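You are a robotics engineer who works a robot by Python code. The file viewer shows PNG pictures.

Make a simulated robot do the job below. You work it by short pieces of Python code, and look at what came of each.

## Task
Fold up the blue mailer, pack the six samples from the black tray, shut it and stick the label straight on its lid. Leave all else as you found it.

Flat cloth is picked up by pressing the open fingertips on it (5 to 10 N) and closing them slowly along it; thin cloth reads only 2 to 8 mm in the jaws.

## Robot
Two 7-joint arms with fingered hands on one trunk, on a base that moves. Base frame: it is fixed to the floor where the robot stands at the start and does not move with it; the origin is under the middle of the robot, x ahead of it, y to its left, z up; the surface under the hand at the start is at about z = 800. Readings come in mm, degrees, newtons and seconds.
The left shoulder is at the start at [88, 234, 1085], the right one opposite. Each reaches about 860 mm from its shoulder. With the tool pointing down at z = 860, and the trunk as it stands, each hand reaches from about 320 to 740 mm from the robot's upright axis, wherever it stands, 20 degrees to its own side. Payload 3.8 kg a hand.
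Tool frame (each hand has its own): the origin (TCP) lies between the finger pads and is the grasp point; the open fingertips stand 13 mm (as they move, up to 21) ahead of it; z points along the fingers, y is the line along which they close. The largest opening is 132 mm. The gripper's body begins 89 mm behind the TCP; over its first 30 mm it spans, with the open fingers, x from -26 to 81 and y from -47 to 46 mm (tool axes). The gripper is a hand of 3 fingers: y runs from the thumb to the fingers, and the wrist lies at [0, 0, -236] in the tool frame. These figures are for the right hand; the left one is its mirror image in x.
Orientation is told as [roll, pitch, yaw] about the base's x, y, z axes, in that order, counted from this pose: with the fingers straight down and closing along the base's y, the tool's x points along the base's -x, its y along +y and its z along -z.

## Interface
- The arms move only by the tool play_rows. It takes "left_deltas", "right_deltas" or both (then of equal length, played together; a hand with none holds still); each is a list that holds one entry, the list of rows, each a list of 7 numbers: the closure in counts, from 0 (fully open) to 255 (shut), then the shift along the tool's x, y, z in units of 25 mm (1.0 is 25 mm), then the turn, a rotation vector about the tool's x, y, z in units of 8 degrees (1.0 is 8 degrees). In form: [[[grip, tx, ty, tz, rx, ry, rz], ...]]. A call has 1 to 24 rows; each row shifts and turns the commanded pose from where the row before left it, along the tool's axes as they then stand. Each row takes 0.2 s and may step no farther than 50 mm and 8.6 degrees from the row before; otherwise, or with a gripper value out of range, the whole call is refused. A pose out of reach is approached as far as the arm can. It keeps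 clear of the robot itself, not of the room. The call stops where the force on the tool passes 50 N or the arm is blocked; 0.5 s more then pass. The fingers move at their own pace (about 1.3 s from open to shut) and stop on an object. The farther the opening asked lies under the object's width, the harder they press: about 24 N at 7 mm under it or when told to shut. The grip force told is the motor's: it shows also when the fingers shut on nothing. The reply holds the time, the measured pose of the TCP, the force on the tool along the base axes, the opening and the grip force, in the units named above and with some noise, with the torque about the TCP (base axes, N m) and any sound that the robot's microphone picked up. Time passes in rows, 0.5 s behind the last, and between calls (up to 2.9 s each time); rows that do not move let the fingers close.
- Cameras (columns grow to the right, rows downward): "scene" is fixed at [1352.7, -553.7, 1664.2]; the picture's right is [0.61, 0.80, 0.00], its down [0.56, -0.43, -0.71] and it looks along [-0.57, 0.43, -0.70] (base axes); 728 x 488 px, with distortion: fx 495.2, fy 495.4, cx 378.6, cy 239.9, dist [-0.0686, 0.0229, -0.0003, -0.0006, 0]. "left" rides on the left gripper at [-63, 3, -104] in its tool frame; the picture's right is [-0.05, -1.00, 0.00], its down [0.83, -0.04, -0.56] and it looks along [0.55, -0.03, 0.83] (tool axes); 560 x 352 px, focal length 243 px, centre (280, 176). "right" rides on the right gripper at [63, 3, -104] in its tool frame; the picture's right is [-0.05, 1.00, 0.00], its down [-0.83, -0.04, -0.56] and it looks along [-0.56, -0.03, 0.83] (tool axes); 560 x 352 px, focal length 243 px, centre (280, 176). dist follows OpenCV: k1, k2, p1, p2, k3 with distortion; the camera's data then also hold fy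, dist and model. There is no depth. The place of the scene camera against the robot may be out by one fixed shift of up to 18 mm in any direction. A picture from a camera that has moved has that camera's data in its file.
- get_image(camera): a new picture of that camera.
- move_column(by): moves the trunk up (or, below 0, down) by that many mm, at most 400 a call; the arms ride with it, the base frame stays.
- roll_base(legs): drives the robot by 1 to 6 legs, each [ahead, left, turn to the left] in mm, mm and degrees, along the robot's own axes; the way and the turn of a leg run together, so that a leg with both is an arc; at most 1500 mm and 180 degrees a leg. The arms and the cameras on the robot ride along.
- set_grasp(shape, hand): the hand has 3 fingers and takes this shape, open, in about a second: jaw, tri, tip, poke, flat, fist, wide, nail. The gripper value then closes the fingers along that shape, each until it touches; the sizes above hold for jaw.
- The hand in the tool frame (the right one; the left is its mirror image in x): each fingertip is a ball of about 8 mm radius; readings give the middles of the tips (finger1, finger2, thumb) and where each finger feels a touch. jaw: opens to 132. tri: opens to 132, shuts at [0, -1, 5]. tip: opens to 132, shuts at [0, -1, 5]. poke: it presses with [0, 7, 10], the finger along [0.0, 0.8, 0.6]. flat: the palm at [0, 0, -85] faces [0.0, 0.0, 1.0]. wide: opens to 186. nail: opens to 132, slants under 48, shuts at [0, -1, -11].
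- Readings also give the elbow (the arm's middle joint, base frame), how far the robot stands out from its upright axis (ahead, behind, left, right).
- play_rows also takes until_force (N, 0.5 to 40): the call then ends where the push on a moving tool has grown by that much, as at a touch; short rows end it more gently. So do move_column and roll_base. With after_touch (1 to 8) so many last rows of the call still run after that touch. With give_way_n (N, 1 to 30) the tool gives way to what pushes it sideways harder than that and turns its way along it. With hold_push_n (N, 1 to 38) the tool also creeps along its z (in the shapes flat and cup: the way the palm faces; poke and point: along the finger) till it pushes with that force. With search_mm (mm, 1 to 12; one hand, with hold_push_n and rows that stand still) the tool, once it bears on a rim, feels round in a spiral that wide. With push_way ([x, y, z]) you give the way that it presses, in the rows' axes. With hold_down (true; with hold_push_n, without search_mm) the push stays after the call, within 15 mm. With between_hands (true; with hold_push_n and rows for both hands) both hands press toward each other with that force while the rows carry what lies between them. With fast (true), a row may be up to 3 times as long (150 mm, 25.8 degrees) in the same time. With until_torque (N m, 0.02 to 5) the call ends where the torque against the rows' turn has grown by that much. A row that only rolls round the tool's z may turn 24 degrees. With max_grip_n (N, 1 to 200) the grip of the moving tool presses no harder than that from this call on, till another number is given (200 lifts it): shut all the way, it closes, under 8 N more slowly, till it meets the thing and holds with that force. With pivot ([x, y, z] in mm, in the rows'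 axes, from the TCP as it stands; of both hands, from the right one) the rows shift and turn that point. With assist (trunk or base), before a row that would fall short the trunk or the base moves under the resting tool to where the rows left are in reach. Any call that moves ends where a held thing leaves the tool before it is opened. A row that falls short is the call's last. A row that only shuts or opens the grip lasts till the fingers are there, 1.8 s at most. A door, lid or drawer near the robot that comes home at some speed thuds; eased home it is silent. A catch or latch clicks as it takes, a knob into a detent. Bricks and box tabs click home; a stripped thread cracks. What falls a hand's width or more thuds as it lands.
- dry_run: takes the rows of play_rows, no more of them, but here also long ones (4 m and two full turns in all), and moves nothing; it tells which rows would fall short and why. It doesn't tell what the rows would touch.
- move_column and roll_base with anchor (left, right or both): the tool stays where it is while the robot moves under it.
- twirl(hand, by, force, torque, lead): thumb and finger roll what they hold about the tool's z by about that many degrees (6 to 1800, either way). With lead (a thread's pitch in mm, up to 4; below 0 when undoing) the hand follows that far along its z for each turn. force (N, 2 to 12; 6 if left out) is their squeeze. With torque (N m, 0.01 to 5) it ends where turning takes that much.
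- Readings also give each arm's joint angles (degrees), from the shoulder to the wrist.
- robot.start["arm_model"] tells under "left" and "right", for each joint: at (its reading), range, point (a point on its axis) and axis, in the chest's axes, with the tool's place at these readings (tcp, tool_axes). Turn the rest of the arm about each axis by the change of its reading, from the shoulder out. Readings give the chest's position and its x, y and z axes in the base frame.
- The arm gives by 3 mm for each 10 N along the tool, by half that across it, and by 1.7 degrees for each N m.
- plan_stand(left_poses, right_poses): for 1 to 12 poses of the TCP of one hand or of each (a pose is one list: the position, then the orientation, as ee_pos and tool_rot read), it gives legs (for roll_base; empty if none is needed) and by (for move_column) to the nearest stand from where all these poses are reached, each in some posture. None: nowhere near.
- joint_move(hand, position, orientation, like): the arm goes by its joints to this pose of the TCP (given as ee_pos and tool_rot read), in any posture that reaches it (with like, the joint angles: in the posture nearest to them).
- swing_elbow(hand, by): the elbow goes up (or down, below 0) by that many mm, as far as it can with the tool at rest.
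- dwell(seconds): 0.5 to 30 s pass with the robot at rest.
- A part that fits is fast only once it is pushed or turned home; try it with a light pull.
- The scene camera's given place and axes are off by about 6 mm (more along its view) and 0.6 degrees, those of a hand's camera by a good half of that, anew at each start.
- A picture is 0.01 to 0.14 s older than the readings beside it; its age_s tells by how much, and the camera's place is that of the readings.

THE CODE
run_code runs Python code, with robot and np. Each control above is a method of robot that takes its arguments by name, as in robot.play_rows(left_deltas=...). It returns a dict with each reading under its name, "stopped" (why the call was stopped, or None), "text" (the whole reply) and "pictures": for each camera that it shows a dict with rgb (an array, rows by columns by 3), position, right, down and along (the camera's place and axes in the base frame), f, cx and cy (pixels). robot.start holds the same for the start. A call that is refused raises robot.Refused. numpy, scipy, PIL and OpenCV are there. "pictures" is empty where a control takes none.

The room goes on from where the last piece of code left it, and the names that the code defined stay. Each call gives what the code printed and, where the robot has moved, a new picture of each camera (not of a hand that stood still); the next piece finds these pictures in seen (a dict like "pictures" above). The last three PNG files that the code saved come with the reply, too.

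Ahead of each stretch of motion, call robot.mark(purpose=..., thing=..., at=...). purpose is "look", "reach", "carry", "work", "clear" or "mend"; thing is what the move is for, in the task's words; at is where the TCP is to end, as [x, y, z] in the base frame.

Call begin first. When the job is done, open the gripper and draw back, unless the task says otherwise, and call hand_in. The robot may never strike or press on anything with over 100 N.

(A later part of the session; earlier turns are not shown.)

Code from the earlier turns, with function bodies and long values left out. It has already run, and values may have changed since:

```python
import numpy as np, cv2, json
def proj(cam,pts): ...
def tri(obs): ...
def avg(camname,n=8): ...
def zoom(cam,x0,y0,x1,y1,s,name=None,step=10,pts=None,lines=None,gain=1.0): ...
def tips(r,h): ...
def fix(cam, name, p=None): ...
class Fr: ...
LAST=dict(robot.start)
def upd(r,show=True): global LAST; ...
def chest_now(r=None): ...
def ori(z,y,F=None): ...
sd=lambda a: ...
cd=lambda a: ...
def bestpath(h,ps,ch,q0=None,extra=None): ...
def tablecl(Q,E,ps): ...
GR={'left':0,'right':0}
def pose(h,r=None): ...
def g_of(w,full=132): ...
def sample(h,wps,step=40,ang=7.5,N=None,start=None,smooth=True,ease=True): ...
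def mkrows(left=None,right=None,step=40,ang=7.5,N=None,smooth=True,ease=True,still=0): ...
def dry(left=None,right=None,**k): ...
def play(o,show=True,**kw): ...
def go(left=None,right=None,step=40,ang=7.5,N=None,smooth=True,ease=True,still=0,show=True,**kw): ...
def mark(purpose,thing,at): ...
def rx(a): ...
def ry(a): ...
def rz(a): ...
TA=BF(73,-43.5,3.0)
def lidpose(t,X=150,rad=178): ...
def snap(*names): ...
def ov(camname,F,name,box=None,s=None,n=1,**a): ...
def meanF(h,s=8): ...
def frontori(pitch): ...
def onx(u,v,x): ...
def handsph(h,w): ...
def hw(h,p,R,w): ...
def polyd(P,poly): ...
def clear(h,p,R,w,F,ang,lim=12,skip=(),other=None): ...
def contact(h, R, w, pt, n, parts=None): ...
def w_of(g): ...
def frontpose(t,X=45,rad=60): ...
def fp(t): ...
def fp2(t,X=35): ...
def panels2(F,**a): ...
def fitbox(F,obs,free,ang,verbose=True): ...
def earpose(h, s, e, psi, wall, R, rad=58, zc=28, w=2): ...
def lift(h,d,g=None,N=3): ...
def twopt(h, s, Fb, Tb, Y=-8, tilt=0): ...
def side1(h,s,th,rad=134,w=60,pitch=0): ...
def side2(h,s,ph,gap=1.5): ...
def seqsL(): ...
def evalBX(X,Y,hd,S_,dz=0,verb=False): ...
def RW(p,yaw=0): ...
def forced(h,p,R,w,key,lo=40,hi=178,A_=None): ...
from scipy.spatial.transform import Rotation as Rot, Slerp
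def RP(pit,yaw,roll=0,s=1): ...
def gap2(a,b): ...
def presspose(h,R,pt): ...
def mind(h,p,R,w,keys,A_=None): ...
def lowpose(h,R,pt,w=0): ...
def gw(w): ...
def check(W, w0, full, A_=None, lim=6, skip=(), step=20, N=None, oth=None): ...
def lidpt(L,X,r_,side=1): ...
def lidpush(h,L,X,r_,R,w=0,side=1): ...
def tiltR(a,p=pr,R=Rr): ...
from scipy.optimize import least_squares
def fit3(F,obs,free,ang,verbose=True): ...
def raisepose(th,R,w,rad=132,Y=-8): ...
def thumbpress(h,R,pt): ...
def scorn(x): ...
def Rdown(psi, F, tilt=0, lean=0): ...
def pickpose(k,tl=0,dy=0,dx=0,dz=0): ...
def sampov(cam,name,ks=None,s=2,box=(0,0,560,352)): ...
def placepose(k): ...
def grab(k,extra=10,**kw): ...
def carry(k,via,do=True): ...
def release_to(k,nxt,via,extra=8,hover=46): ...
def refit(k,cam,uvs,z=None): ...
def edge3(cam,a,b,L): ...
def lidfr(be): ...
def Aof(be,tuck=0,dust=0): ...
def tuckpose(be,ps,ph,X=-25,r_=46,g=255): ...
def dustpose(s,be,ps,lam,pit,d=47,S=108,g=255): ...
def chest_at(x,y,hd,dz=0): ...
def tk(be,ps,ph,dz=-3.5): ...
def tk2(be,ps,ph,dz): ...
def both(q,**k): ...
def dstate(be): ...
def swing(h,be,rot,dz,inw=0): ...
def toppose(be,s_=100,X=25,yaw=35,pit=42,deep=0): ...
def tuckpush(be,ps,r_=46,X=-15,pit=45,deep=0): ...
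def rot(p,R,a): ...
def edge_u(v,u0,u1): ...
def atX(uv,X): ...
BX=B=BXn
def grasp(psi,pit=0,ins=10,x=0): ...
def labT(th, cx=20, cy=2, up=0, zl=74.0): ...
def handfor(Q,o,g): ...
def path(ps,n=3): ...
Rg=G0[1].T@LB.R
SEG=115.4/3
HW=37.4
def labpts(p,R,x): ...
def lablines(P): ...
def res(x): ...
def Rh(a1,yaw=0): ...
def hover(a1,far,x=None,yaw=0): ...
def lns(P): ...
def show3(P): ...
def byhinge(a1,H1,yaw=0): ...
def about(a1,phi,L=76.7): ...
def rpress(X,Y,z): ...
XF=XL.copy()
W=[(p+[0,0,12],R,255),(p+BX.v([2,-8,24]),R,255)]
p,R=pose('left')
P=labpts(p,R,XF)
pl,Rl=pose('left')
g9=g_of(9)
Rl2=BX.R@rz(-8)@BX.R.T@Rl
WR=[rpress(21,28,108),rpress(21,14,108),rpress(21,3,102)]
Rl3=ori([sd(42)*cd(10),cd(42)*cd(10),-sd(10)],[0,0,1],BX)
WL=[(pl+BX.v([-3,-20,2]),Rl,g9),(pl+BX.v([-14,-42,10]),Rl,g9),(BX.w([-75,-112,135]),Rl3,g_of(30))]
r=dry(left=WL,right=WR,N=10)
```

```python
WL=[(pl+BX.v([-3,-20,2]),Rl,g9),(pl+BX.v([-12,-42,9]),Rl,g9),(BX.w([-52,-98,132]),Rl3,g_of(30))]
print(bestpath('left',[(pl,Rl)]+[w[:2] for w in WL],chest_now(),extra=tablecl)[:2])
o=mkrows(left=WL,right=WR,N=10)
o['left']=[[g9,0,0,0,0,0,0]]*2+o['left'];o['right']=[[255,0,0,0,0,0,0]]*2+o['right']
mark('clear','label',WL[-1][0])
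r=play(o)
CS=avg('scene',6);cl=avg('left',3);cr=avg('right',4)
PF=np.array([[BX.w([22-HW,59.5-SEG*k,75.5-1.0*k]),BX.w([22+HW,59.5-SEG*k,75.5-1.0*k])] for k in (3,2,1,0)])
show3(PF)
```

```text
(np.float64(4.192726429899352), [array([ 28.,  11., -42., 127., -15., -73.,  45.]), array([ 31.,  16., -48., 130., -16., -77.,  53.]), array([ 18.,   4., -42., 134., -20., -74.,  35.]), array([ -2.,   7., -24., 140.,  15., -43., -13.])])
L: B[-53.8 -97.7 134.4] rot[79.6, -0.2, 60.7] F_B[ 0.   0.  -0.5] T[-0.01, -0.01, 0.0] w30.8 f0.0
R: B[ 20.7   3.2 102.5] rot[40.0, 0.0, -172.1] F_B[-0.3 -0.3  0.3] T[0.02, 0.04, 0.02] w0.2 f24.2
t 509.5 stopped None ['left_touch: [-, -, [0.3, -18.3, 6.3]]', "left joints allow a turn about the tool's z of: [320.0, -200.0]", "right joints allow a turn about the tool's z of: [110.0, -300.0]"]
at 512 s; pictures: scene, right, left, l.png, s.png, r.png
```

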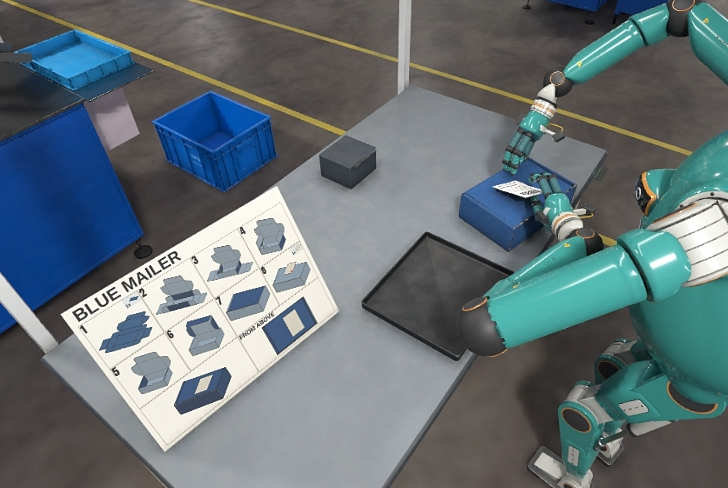

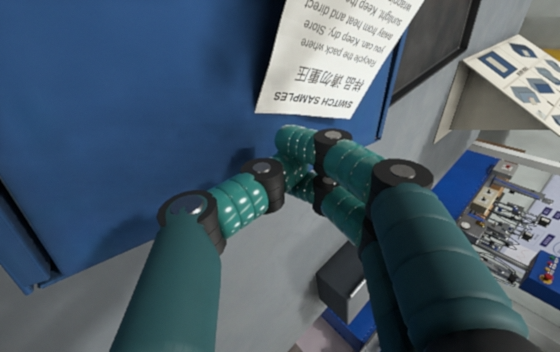

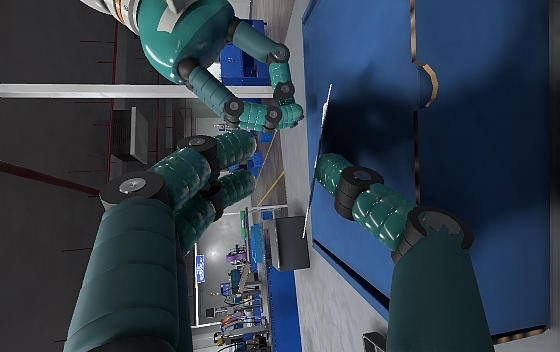

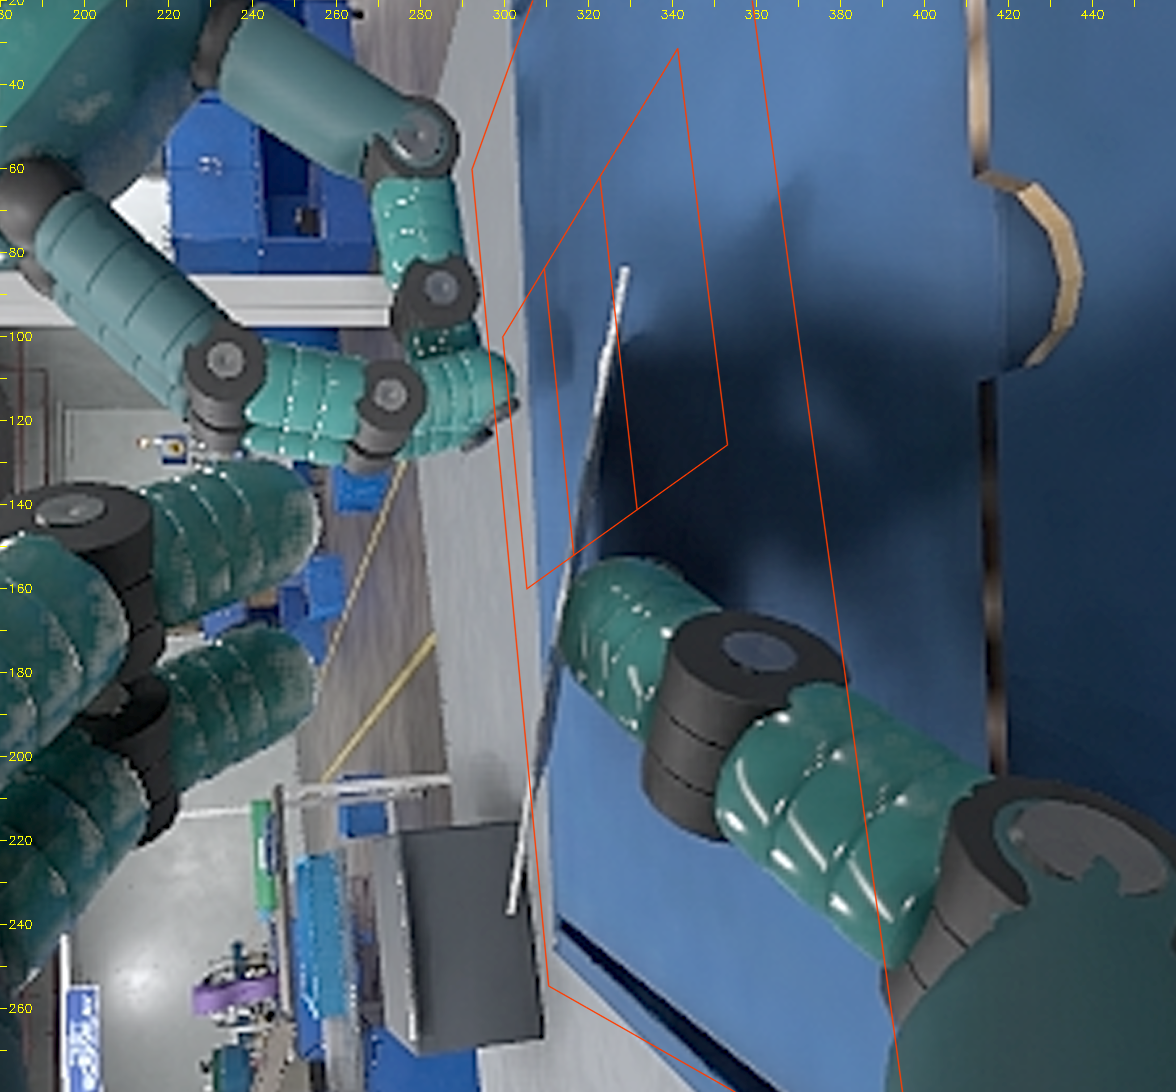

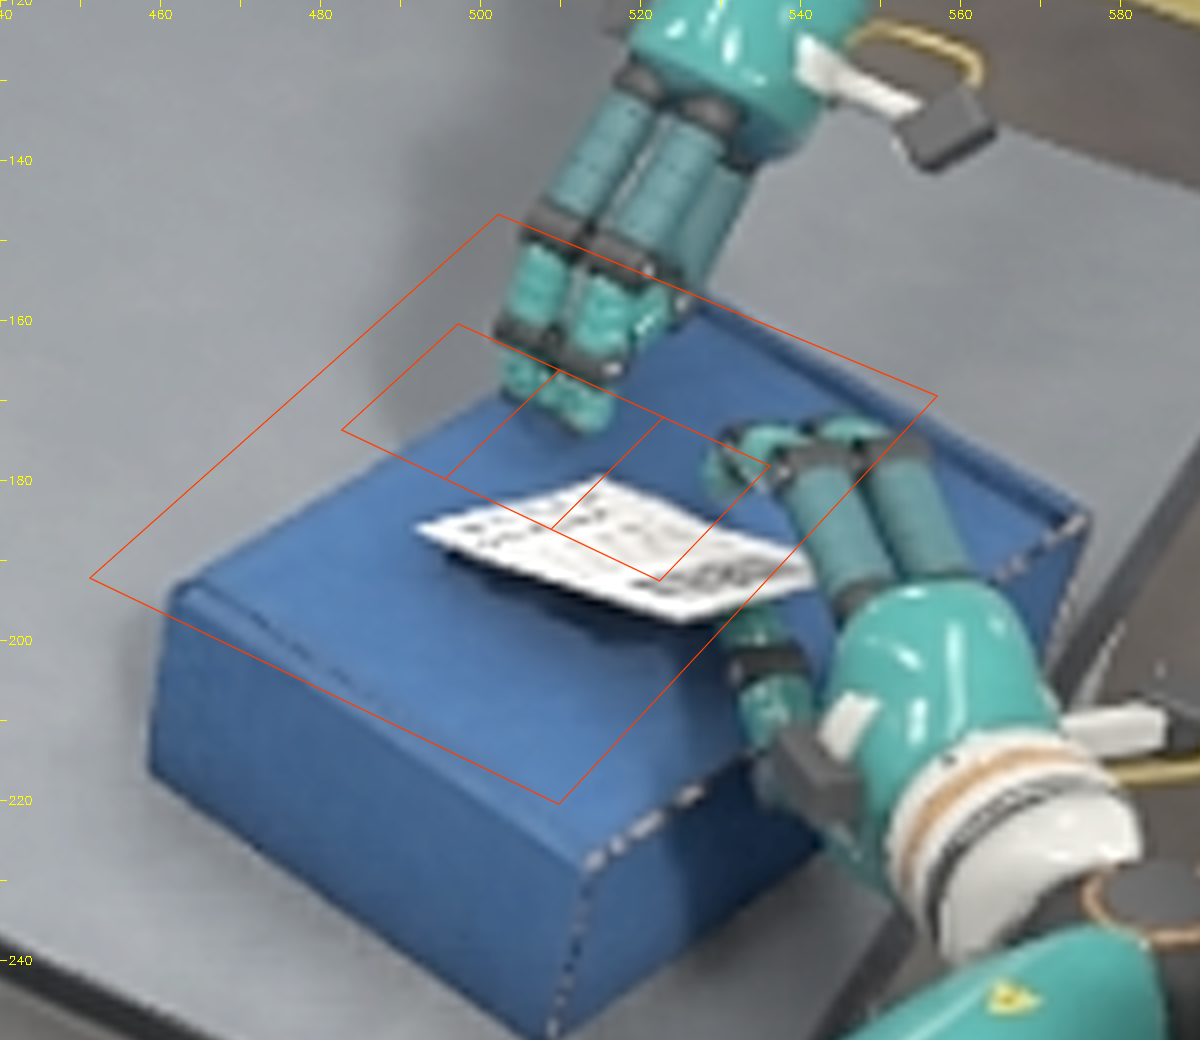

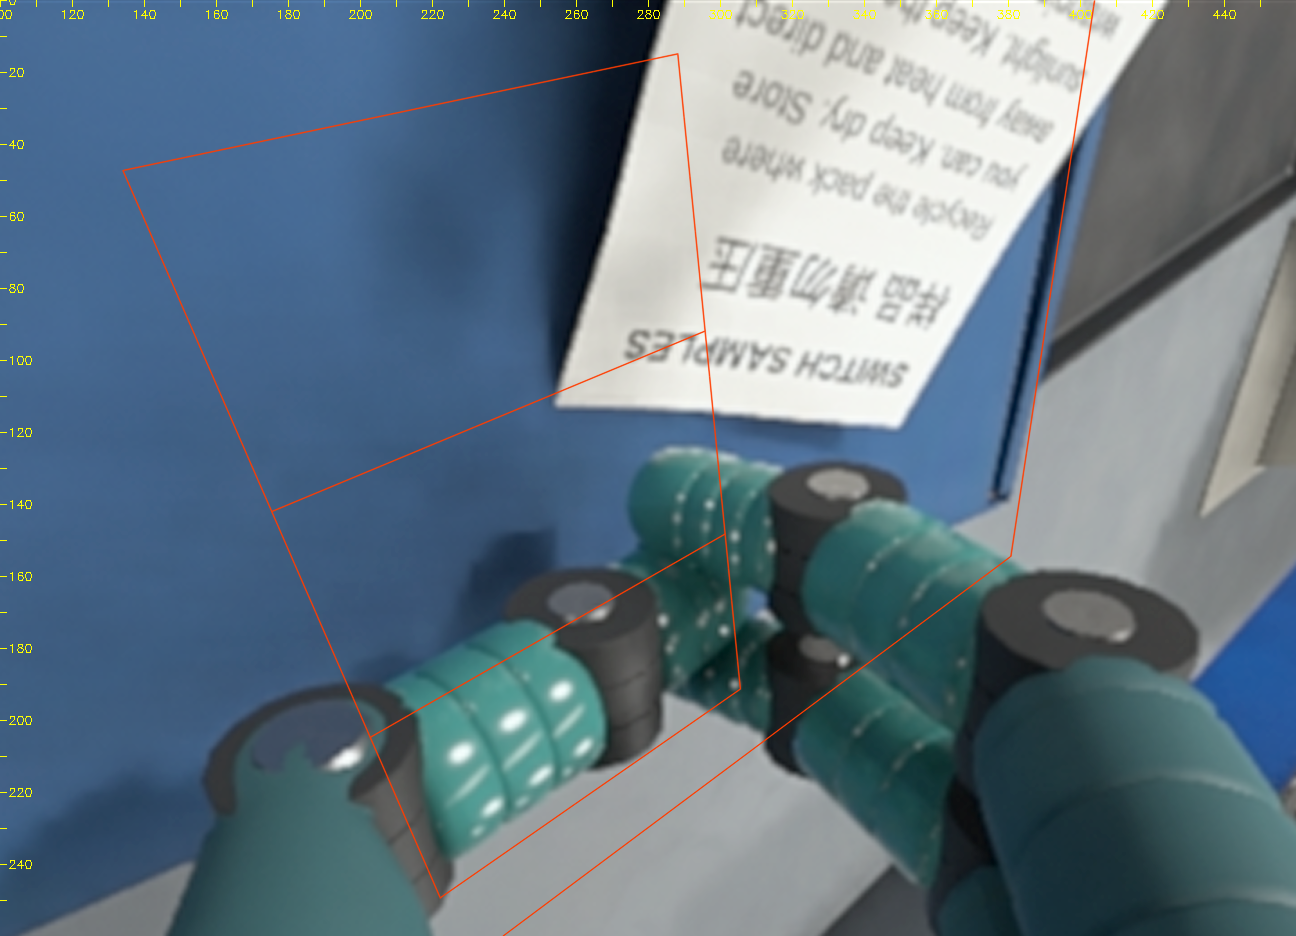

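```python
CS=avg('scene',10);cl=avg('left',4);cr=avg('right',6)
cs_,cl_,cr_=fix(CS,'scene'),fix(cl,'left'),fix(cr,'right')
zoom(cs_,440,135,610,275,7.5,'s.png',gain=1.4)
zoom(cl_,240,0,560,352,3.4,'l.png',gain=1.5)
zoom(cr_,0,0,560,352,2.4,'r.png',gain=1.3)
print(LAST['text'])
```

```text
clock: 509.5
left_ee_pos: [860.8, 263.9, 935.7]
left_tool_rot: [79.6, -0.2, 60.7]
left_contact_force: [0.0, 0.0, -0.5]
left_torque: [-0.01, -0.01, 0.0]
left_gripper_width: 30.8
left_finger_force: 0.0
left_shape: jaw
left_fingertips: [[-12.3, 23.0, 4.4], [11.6, 23.5, 4.6], [-0.1, -26.0, 5.0]]
left_touch: [-, -, [0.3, -18.3, 6.3]]
left_joint angles: [48.4, 55.1, -76.5, 142.3, -34.3, -61.1, 83.8]
left_elbow: [1083.1, -145.0, 994.4]
right_ee_pos: [745.9, 314.1, 903.8]
right_tool_rot: [40.0, 0.0, -172.1]
right_contact_force: [0.4, -0.2, 0.3]
right_torque: [0.02, 0.04, 0.02]
right_gripper_width: 0.2
right_finger_force: 24.2
right_shape: jaw
right_fingertips: [[12.3, 2.6, 3.7], [-11.1, 2.7, 3.9], [0.4, 0.2, 1.2]]
right_joint angles: [113.2, 52.2, -118.2, 92.4, -19.7, 31.6, 100.8]
right_elbow: [877.4, 657.8, 1253.8]
left joints allow a turn about the tool's z of: [320.0, -200.0]
right joints allow a turn about the tool's z of: [110.0, -300.0]
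trunk travel left (down, up): [-456.0, 26.0]
robot x, y, heading: [1248.4, 332.1, -174.1]
stands out: [559.0, 280.0, 526.0, 441.0]
chest position: [1246.0, 332.9, 1162.0]
chest axes: [[-0.9662, -0.0998, -0.2379], [0.1027, -0.9947, 0.0], [-0.2366, -0.0244, 0.9713]]
at 516 s; pictures: s.png, l.png, r.png
```

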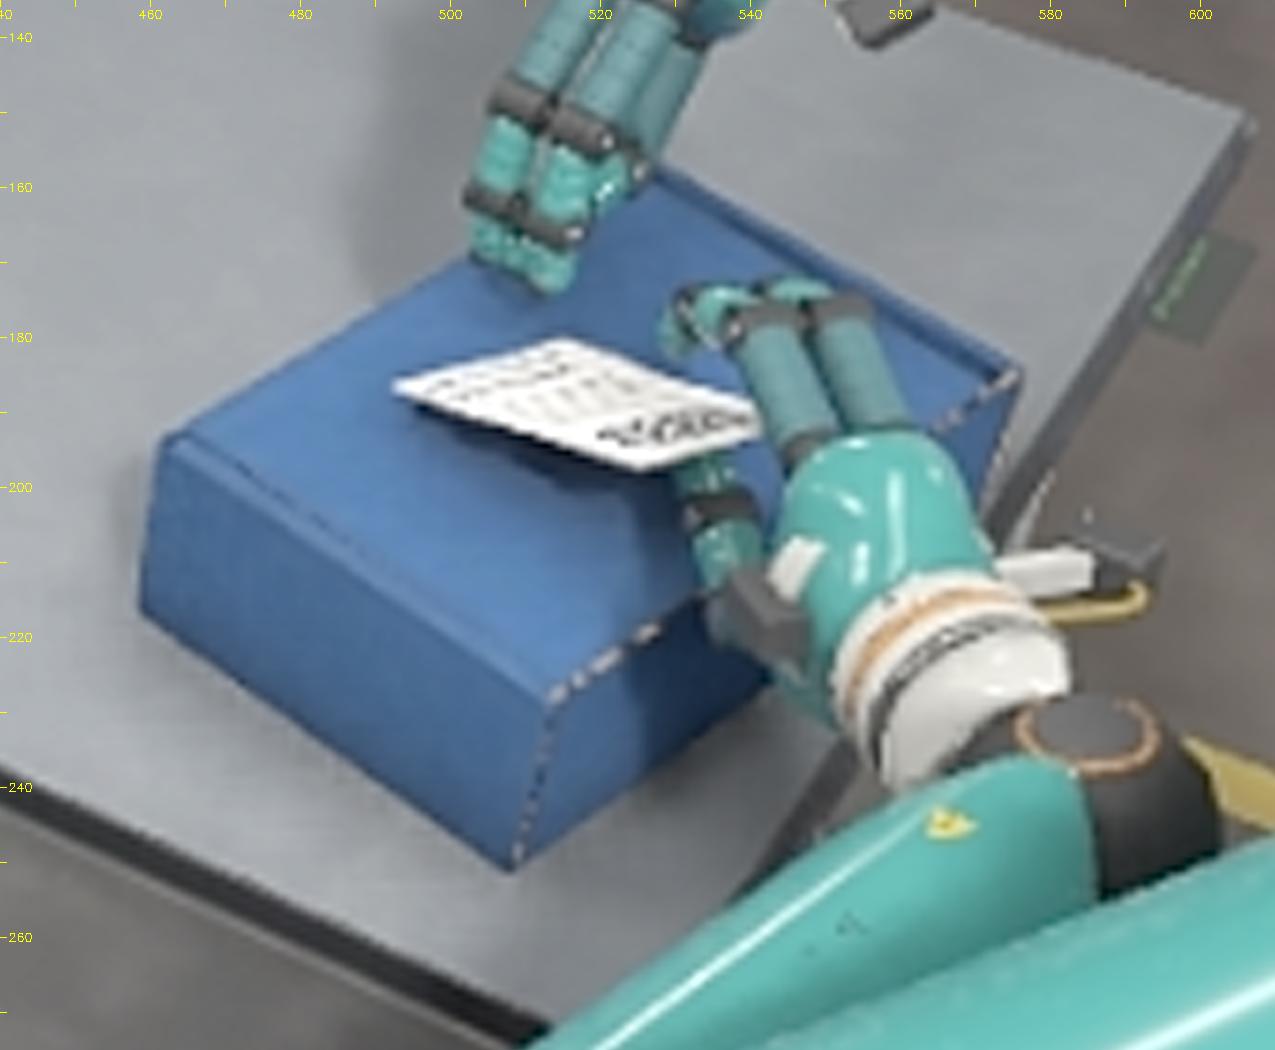

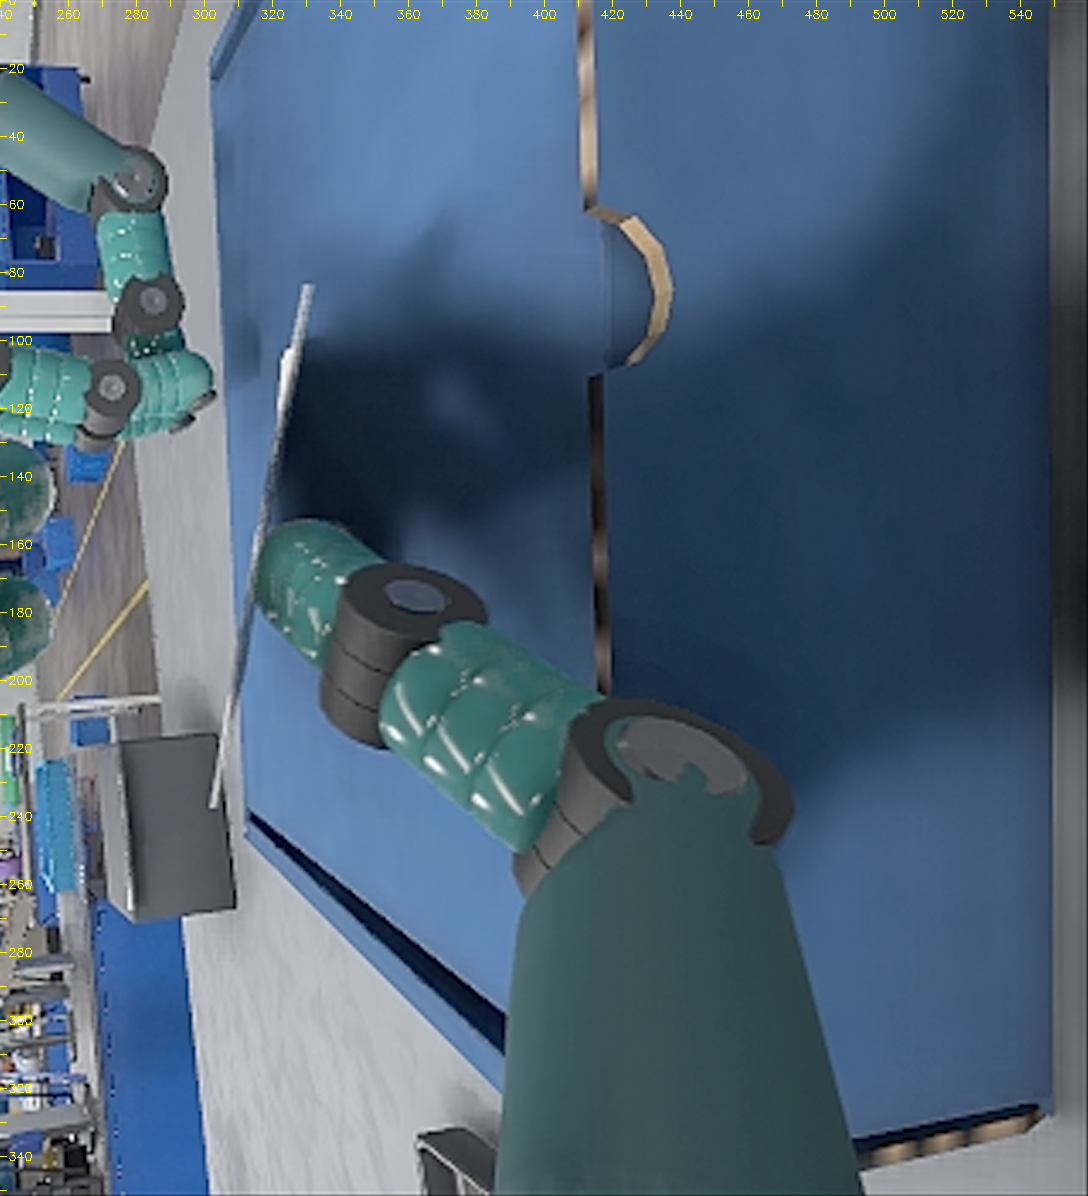

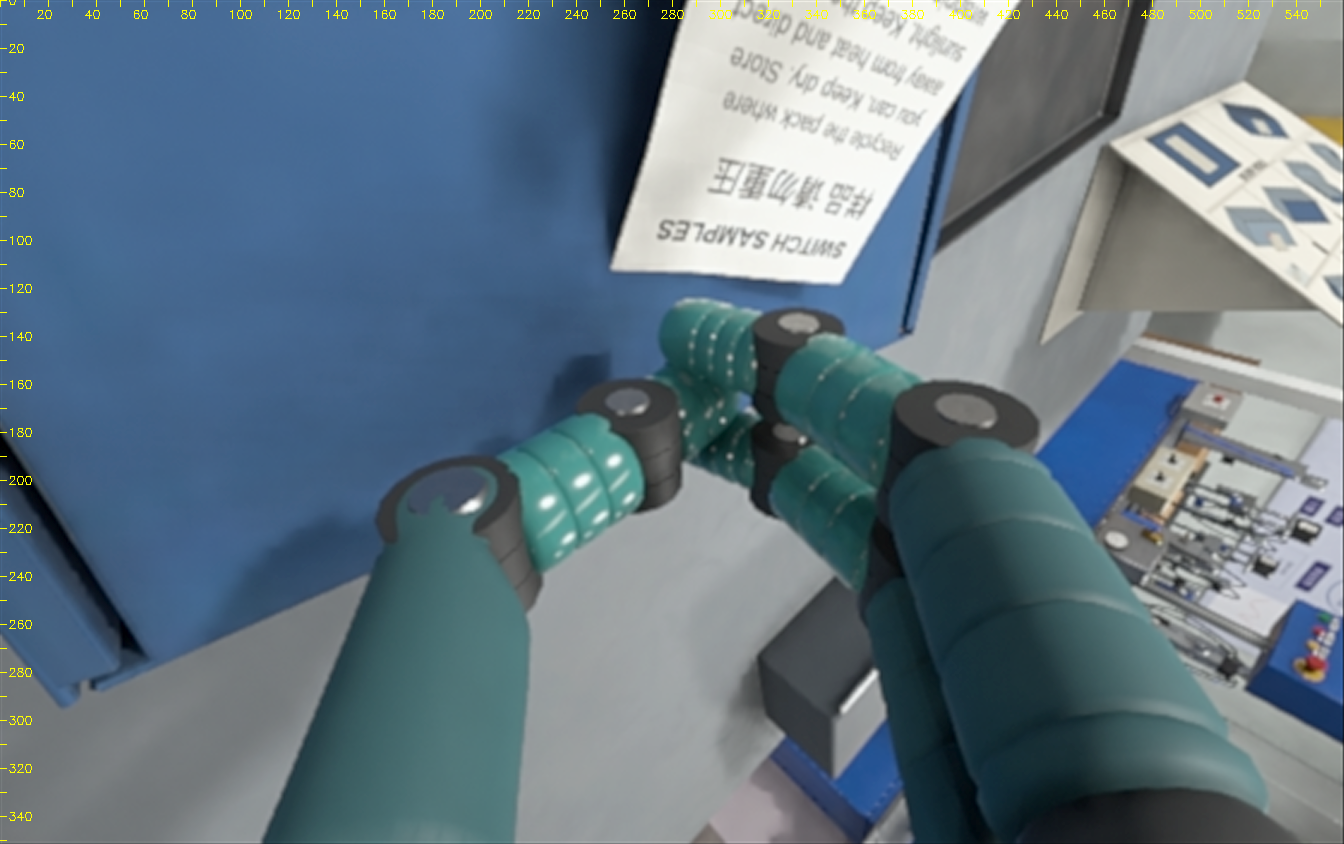

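```python
def fitB(OB,F,x0=(0,0,0)):
    def res(x):
        G=Fr(*F.w([x[0],x[1],0])[:2],F.th+x[2],F.o[2]);o=[]
        for c,(a,b,t),uv in OB:
            P=G.w([a*127.3,b*82.2,x[3] if t else -2]);d=np.linalg.norm(P-c['position']);sig=np.hypot(0.6,1.5*c['f']/d)
            o.append((proj(c,P)[0]-uv)/sig)
        return np.concatenate(o+[[(x[3]-74.5)/1.5]])
    s=least_squares(res,list(x0)+[74.5]);print(s.x,s.fun)
    G=Fr(*F.w([s.x[0],s.x[1],0])[:2],F.th+s.x[2],F.o[2]);print('TA',TA.l(G.o),G.th-TA.th);return G
OB=[(cs_,(-1,1,0),(458.3,216.2)),(cs_,(-1,-1,0),(508,251.7)),(cs_,(1,-1,1),(576.3,184.3)),(cs_,(-1,1,1),(461.2,194.2)),
    (cl_,(-1,-1,0),(550,327.5)),(cl_,(-1,1,1),(312,246)),(cr_,(1,1,1),(26,295)),(cr_,(-1,1,1),(380.5,138.5))]
B2=fitB(OB,BX,(0,-50,-14))
print('corners TA',TA.l(B2.w(np.array([[-127,-82,0],[127,-82,0],[127,82,0],[-127,82,0]]))))
for nm,o in [('far left',[(cs_,491.8,186.5),(cr_,350.3,118.7)]),('far right',[(cs_,515,179.8),(cr_,254.3,112.5),(cl_,323.5,103)]),('near left',[(cs_,525.5,197.7),(cl_,302.5,237.5)])]:
    p,e=tri(o);print(nm,B2.l(p),np.round(e,1))
p,R=pose('left')
OL=[(cs_,3,0,(491.8,186.5)),(cs_,3,1,(515,179.8)),(cs_,0,0,(525.5,197.7)),(cr_,3,0,(350.3,118.7)),(cr_,3,1,(254.3,112.5)),(cl_,0,1,(330.3,83.5)),(cl_,0,0,(302.5,237.5)),(cl_,3,1,(323.5,103))]
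def res(x):
    P=labpts(p,R,x);o=[]
    for c,k,j,uv in OL:
        d=np.linalg.norm(P[k,j]-c['position']);sig=np.hypot(0.6,1.2*c['f']/d);o.append((proj(c,P[k,j])[0]-uv)/sig)
    return np.concatenate(o+[[x[4]/15,x[5]/15]])
s=least_squares(res,[0,0,0,10,0,0,0,-18]);print(s.x,s.fun);XL2=s.x
P=labpts(p,R,XL2);print(B2.l(P.reshape(-1,3)))
print('thumb tip',B2.l(tips(LAST,'left')[2]),'right tcp',B2.l(pose('right')[0]))
```

```text
[ -5.  -41.4 -10.1  74.2] [-0.9 -0.5 -0.8 -1.4 -0.2 -2.1 -0.7 -1.4  1.9  1.7  1.6  0.9 -0.4  0.8 -2.   2.3 -0.2]
TA [-240.6  -44.8    0.5] -13.664189971641676
corners TA [[-383.4  -94.5    0.5]
 [-136.6 -154.5    0.5]
 [ -97.8    4.9    0.5]
 [-344.7   64.9    0.5]]
far left [-58.8  42.7  83.9] [1.1 1.1]
far right [18.3 27.6 76. ] [2.2 0.8 2.2]
near left [-71.7 -63.4 124.3] [2.4 2.4]
[  1.4   3.9  -4.7  10.2  -0.    0.    3.9 -15.2] [ 1.1 -2.   0.2 -1.   0.6 -1.5 -1.1  0.1 -0.2 -0.1 -0.5 -0.6  1.3  1.5  0.9  2.  -0.   0. ]
[[-71.8 -64.2 125.2]
 [  0.9 -79.2 115.8]
 [-66.2 -28.5 111.9]
 [  6.5 -43.5 102.5]
 [-60.6   7.1  98.7]
 [ 12.1  -7.8  89.3]
 [-55.   42.8  85.5]
 [ 17.7  27.9  76. ]]
thumb tip [-37.8 -63.9 107.9] right tcp [ 17.5  48.4 102.5]
at 516 s; pictures: none, as the robot has not moved
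```

```python
BX1=BX;BX=B=B2;Hw=BX.w([0,83,74.5])
XL=XL2.copy();XL[4]=14;XL[5]=5
def Rh(a,yaw=0): return BX.R@rz(yaw)@rx(-a)@(Rg@rz(XL[2])@rx(-XL[3])@ry(XL[6])).T
gO=GR['left'];print(gO)
def hover(a,far,x=None,yaw=0):
    x=XL if x is None else x;R=Rh(a,yaw);P=labpts(np.zeros(3),R,x);return BX.w(far)-P[3].mean(0),R,gO
def byhinge(a,H1,yaw=0):
    R=Rh(a,yaw);P=labpts(np.zeros(3),R,XL);return BX.w(H1)-P[1].mean(0),R,gO
TB=np.array(LAST['left_fingertips'][2])
def bythumb(a,c): R=Rh(a);return np.array(c)-R@TB,R,gO
F_=np.array([20.0,60.8,75.5])
h1=hover(20,[20,59,75.5+15]);lay=[about(21,37),about(28,25),about(36,13)]
c=lay[-1][0]+lay[-1][1]@TB;print('thumb',BX.l(c))
peel=[bythumb(56,c+BX.v([0,0,-1])),bythumb(58,c+BX.v([0,-35,5]))]
for w in [h1]+lay+peel: print(BX.l(w[0]),BX.l(w[0]+w[1]@TB),clear('left',w[0],w[1],31,BX,Aof(-1,90,90),12),gap2(('left',w[0],w[1],31),('right',*toppose(0,42,20,5,50)[:2],0)))
Rp=toppose(0,38,20,5,50)[1]
S_={'left':('left',path([w[:2] for w in [h1]+lay+peel],1)),'press':('right',[rpress(20,41,85)[:2],rpress(20,-38,85)[:2],rpress(90,0,200)[:2]])}
x,y,h=LAST['robot x, y, heading'];print(BX.l([x,y,0]),(h-BX.th)%360)
for X,Y,hd in [(10,-455,93),(10,-520,93),(10,-560,93),(10,-590,93),(-30,-560,93),(40,-570,95)]: evalBX(X,Y,hd,S_)
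```

```text
197.0
thumb [ 17.7 -41.6 101. ]
[ 14.1 -32.  162.7] [ 17.7 -31.7 136.5] [] (np.float64(26.727719520633315), 'f10', 'cam')
[ 14.1 -29.2 148.7] [ 17.7 -29.3 122.4] [] (np.float64(23.999868041103525), 'f10', 'cam')
[ 14.1 -33.9 138.2] [ 17.7 -37.3 112.2] [] (np.float64(24.283742345746262), 'f10', 'cam')
[ 14.1 -34.7 126.3] [ 17.7 -41.6 101. ] [] (np.float64(27.126637430036048), 'f2nail', 'f14')
[ 14.1 -26.4 121.4] [ 17.7 -41.6 100. ] [] (np.float64(17.23851625186603), 'f21', 'f14')
[ 14.1 -60.7 126.8] [ 17.7 -76.6 106. ] [] (np.float64(30.999254766196884), 'f11', 'cam')
[  11.5 -454.4 -801.3] 93.16418997164169
(10, -455, 93, 0) TA [-338.4 -489.3] {'left': 6, 'press': 25}
(10, -520, 93, 0) TA [-353.7 -552.4] {'left': 17, 'press': 25}
(10, -560, 93, 0) TA [-363.2 -591.3] {'left': 24, 'press': 25}
(10, -590, 93, 0) TA [-370.3 -620.4] {'left': 25, 'press': 25}
(-30, -560, 93, 0) TA [-402.1 -581.8] {'left': 25, 'press': 25}
(40, -570, 95, 0) TA [-336.4 -608.1] {'left': 25, 'press': 25}
at 516 s; pictures: none, as the robot has not moved
```

```python
mark('mend','label',pose('left')[0])
r=robot.roll_base(legs=[[-110,0,0]],anchor='both');upd(r)
print(r['text'])
```

```text
L: B[-38.3 -63.8 134.2] rot[79.7, -0.1, 60.8] F_B[ 0.2 -0.1  0.4] T[0.0, 0.0, 0.01] w29.0 f0.1
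R: B[ 17.4  46.7 101.4] rot[40.0, 0.0, -172.1] F_B[ 0.   0.4 -0.9] T[0.0, -0.02, -0.03] w0.2 f23.5
t 519.5 stopped None ['left_touch: [-, -, [-0.1, -16.0, 5.2]]']
clock: 519.5
left_ee_pos: [860.7, 263.7, 935.5]
left_tool_rot: [79.7, -0.1, 60.8]
left_contact_force: [0.1, 0.2, 0.4]
left_torque: [0.0, 0.0, 0.01]
left_gripper_width: 29.0
left_finger_force: 0.1
left_shape: jaw
left_fingertips: [[-12.3, 23.0, 4.4], [11.6, 23.5, 4.6], [-1.1, -24.5, 3.7]]
left_touch: [-, -, [-0.1, -16.0, 5.2]]
left_joint angles: [58.2, 55.6, -71.7, 125.7, -25.3, -47.0, 90.3]
left_elbow: [1153.1, -130.0, 1032.1]
right_ee_pos: [747.6, 314.1, 902.7]
right_tool_rot: [40.0, 0.0, -172.1]
right_contact_force: [-0.4, 0.0, -0.9]
right_torque: [0.0, -0.02, -0.03]
right_gripper_width: 0.2
right_finger_force: 23.5
right_shape: jaw
right_fingertips: [[12.3, 2.6, 3.7], [-11.1, 2.7, 3.9], [0.4, 0.2, 1.2]]
right_joint angles: [105.6, 38.3, -111.7, 54.6, -16.0, 53.6, 94.3]
right_elbow: [966.5, 603.9, 1195.5]
trunk travel left (down, up): [-455.0, 26.0]
robot x, y, heading: [1360.8, 344.6, -173.9]
stands out: [663.0, 280.0, 514.0, 380.0]
chest position: [1354.7, 344.0, 1160.5]
chest axes: [[-0.9655, -0.0997, -0.2407], [0.1027, -0.9947, 0.0], [-0.2395, -0.0247, 0.9706]]
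at 520 s; pictures: scene
```

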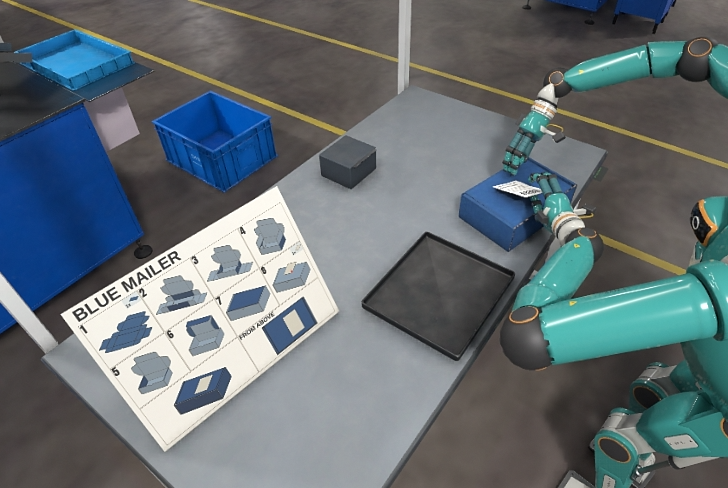

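```python
pl,Rl=pose('left');pr,Rr=pose('right')
h1=hover(20,[20,59,75.5+16]);sl=Slerp([0,1],Rot.from_matrix([Rl,h1[1]]))
WL=[(pl+BX.v([0,3,18]),Rl,gO),(pl+BX.v([10,12,36]),sl(0.3).as_matrix(),gO),(h1[0]+BX.v([-12,-4,8]),sl(0.85).as_matrix(),gO),h1]
WR=[rpress(45,52,125),rpress(75,52,150)]
check({'left':WL,'right':WR},{'left':30,'right':0},{'left':132,'right':132},Aof(-1,90,90),lim=12,N=12)
for (q,Q,_),(q2,Q2,_) in zip(sample('left',WL,N=12),sample('right',WR,N=12)):
    P=labpts(q,Q,XL);L=BX.l(P.reshape(-1,3));D=np.concatenate([np.linspace(P[k,j],P[k+1,j],5) for k in range(3) for j in (0,1)]+[np.linspace(P[3,0],P[3,1],8)]);Cr,rr,_=hw('right',q2,Q2,0)
    print(L[6].round(),L[7].round(),round((np.linalg.norm(D[:,None]-Cr[None],axis=2)-rr).min()))
r=dry(left=WL,right=WR,N=12)
```

```text
0 [([-38.0, -63.0, 138.0], 30), ([20.0, 47.0, 103.0], 0)] [('r', ['lid:th0:11'])] 
1 [([-38.0, -62.0, 146.0], 30), ([25.0, 48.0, 108.0], 0)] [] 
2 [([-38.0, -60.0, 154.0], 30), ([30.0, 49.0, 112.0], 0)] [] 
3 [([-35.0, -57.0, 162.0], 30), ([35.0, 50.0, 117.0], 0)] [] 
4 [([-31.0, -54.0, 169.0], 30), ([41.0, 51.0, 121.0], 0)] [] 
5 [([-25.0, -50.0, 171.0], 30), ([46.0, 52.0, 126.0], 0)] [] 
6 [([-19.0, -46.0, 171.0], 30), ([51.0, 53.0, 130.0], 0)] [] 
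7 [([-11.0, -42.0, 171.0], 30), ([56.0, 53.0, 135.0], 0)] [] 
8 [([-3.0, -38.0, 172.0], 30), ([62.0, 53.0, 139.0], 0)] [] 
9 [([5.0, -35.0, 171.0], 30), ([67.0, 53.0, 144.0], 0)] [] 
10 [([11.0, -33.0, 166.0], 30), ([73.0, 52.0, 148.0], 0)] [] 
11 [([14.0, -32.0, 164.0], 30), ([75.0, 52.0, 150.0], 0)] [] 
[-60.  34.  70.] [13. 19. 61.] 34
[-60.  35.  79.] [13. 20. 70.] 29
[-60.  37.  87.] [13. 23. 78.] 24
[-58.  40.  96.] [16. 27. 88.] 18
[-54.  43. 101.] [20. 32. 94.] 13
[-50.  46. 101.] [24. 37. 95.] 14
[-44.  49. 101.] [30. 42. 97.] 14
[-39.  52. 101.] [36. 46. 98.] 14
[-32.  54. 101.] [42. 51. 98.] 15
[-26.  57. 100.] [48. 55. 99.] 17
[-20.  58.  95.] [55. 58. 94.] 23
[-17.  59.  92.] [57. 59. 92.] 27
12 rows: every row is in reach
left fingertips at the last pose, as now bent (base frame): [[821.0, 326.0, 989.0], [814.0, 303.0, 986.0], [826.0, 318.0, 941.0]]
right fingertips at the last pose, as now bent (base frame): [[751.0, 367.0, 950.0], [727.0, 368.0, 950.0], [740.0, 370.0, 952.0]]
at 522 s; pictures: scene
```

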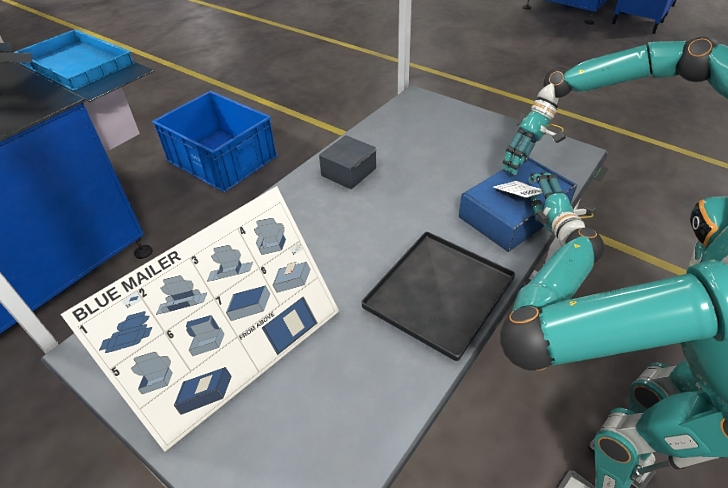

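```python
WR=[rpress(48,52,128),rpress(80,52,152)]
o=mkrows(left=WL,N=12);oR=mkrows(right=WR,N=6)['right'];o['right']=oR+[[255,0,0,0,0,0,0]]*(len(o['left'])-len(oR))
o['left']+=[[gO,0,0,0,0,0,0]]*2;o['right']+=[[255,0,0,0,0,0,0]]*2
mark('mend','label',h1[0])
r=play(o,until_force=3)
CS=avg('scene',8);cl=avg('left',4);cr=avg('right',6)
rim=[BX.w(np.array([[-127.3,-82.2,74.5],[127.3,-82.2,74.5],[127.3,82.2,74.5],[-127.3,82.2,74.5],[-127.3,-82.2,74.5]]))]
def show3(P):
    zoom(fix(cl,'left'),180,20,460,280,4.2,'l.png',gain=1.4,lines=lns(P))
    zoom(fix(CS,'scene'),450,130,600,260,8,'s.png',gain=1.3,lines=lns(P))
    zoom(fix(cr,'right'),100,0,460,260,3.6,'r.png',gain=1.3,lines=lns(P))
p,R=pose('left');P=labpts(p,R,XL);print(BX.l(P.reshape(-1,3)));show3(P);print(r['left_fingertips'])
```

```text
L: B[ 14.3 -32.2 164.2] rot[82.2, -6.6, 71.8] F_B[0.1 0.5 0.1] T[0.02, -0.03, 0.01] w30.3 f0.1
R: B[ 79.1  51.7 153.2] rot[39.9, -0.1, 177.9] F_B[ 1.4 -0.3  0.7] T[0.0, 0.0, 0.03] w0.2 f23.7
t 527.7 stopped None ['left_mean force: [0.07, 0.13, 0.11]', 'left_touch: [-, -, [0.6, -16.2, 5.4]]', 'right_mean force: [-0.05, 0.03, -0.2]', "left joints allow a turn about the tool's z of: [340.0, -160.0]", "right joints allow a turn about the tool's z of: [90.0, -300.0]"]
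[[-17.4 -39.  151.1]
 [ 57.4 -39.5 150.6]
 [-17.3  -2.9 137.8]
 [ 57.5  -3.4 137.4]
 [-17.2  28.9 116.3]
 [ 57.6  28.5 115.8]
 [-17.2  58.8  92. ]
 [ 57.6  58.3  91.6]]
[[-12.3, 23.0, 4.4], [11.6, 23.5, 4.6], [0.3, -23.7, 2.8]]
at 532 s; pictures: scene, right, left, l.png, s.png, r.png
```

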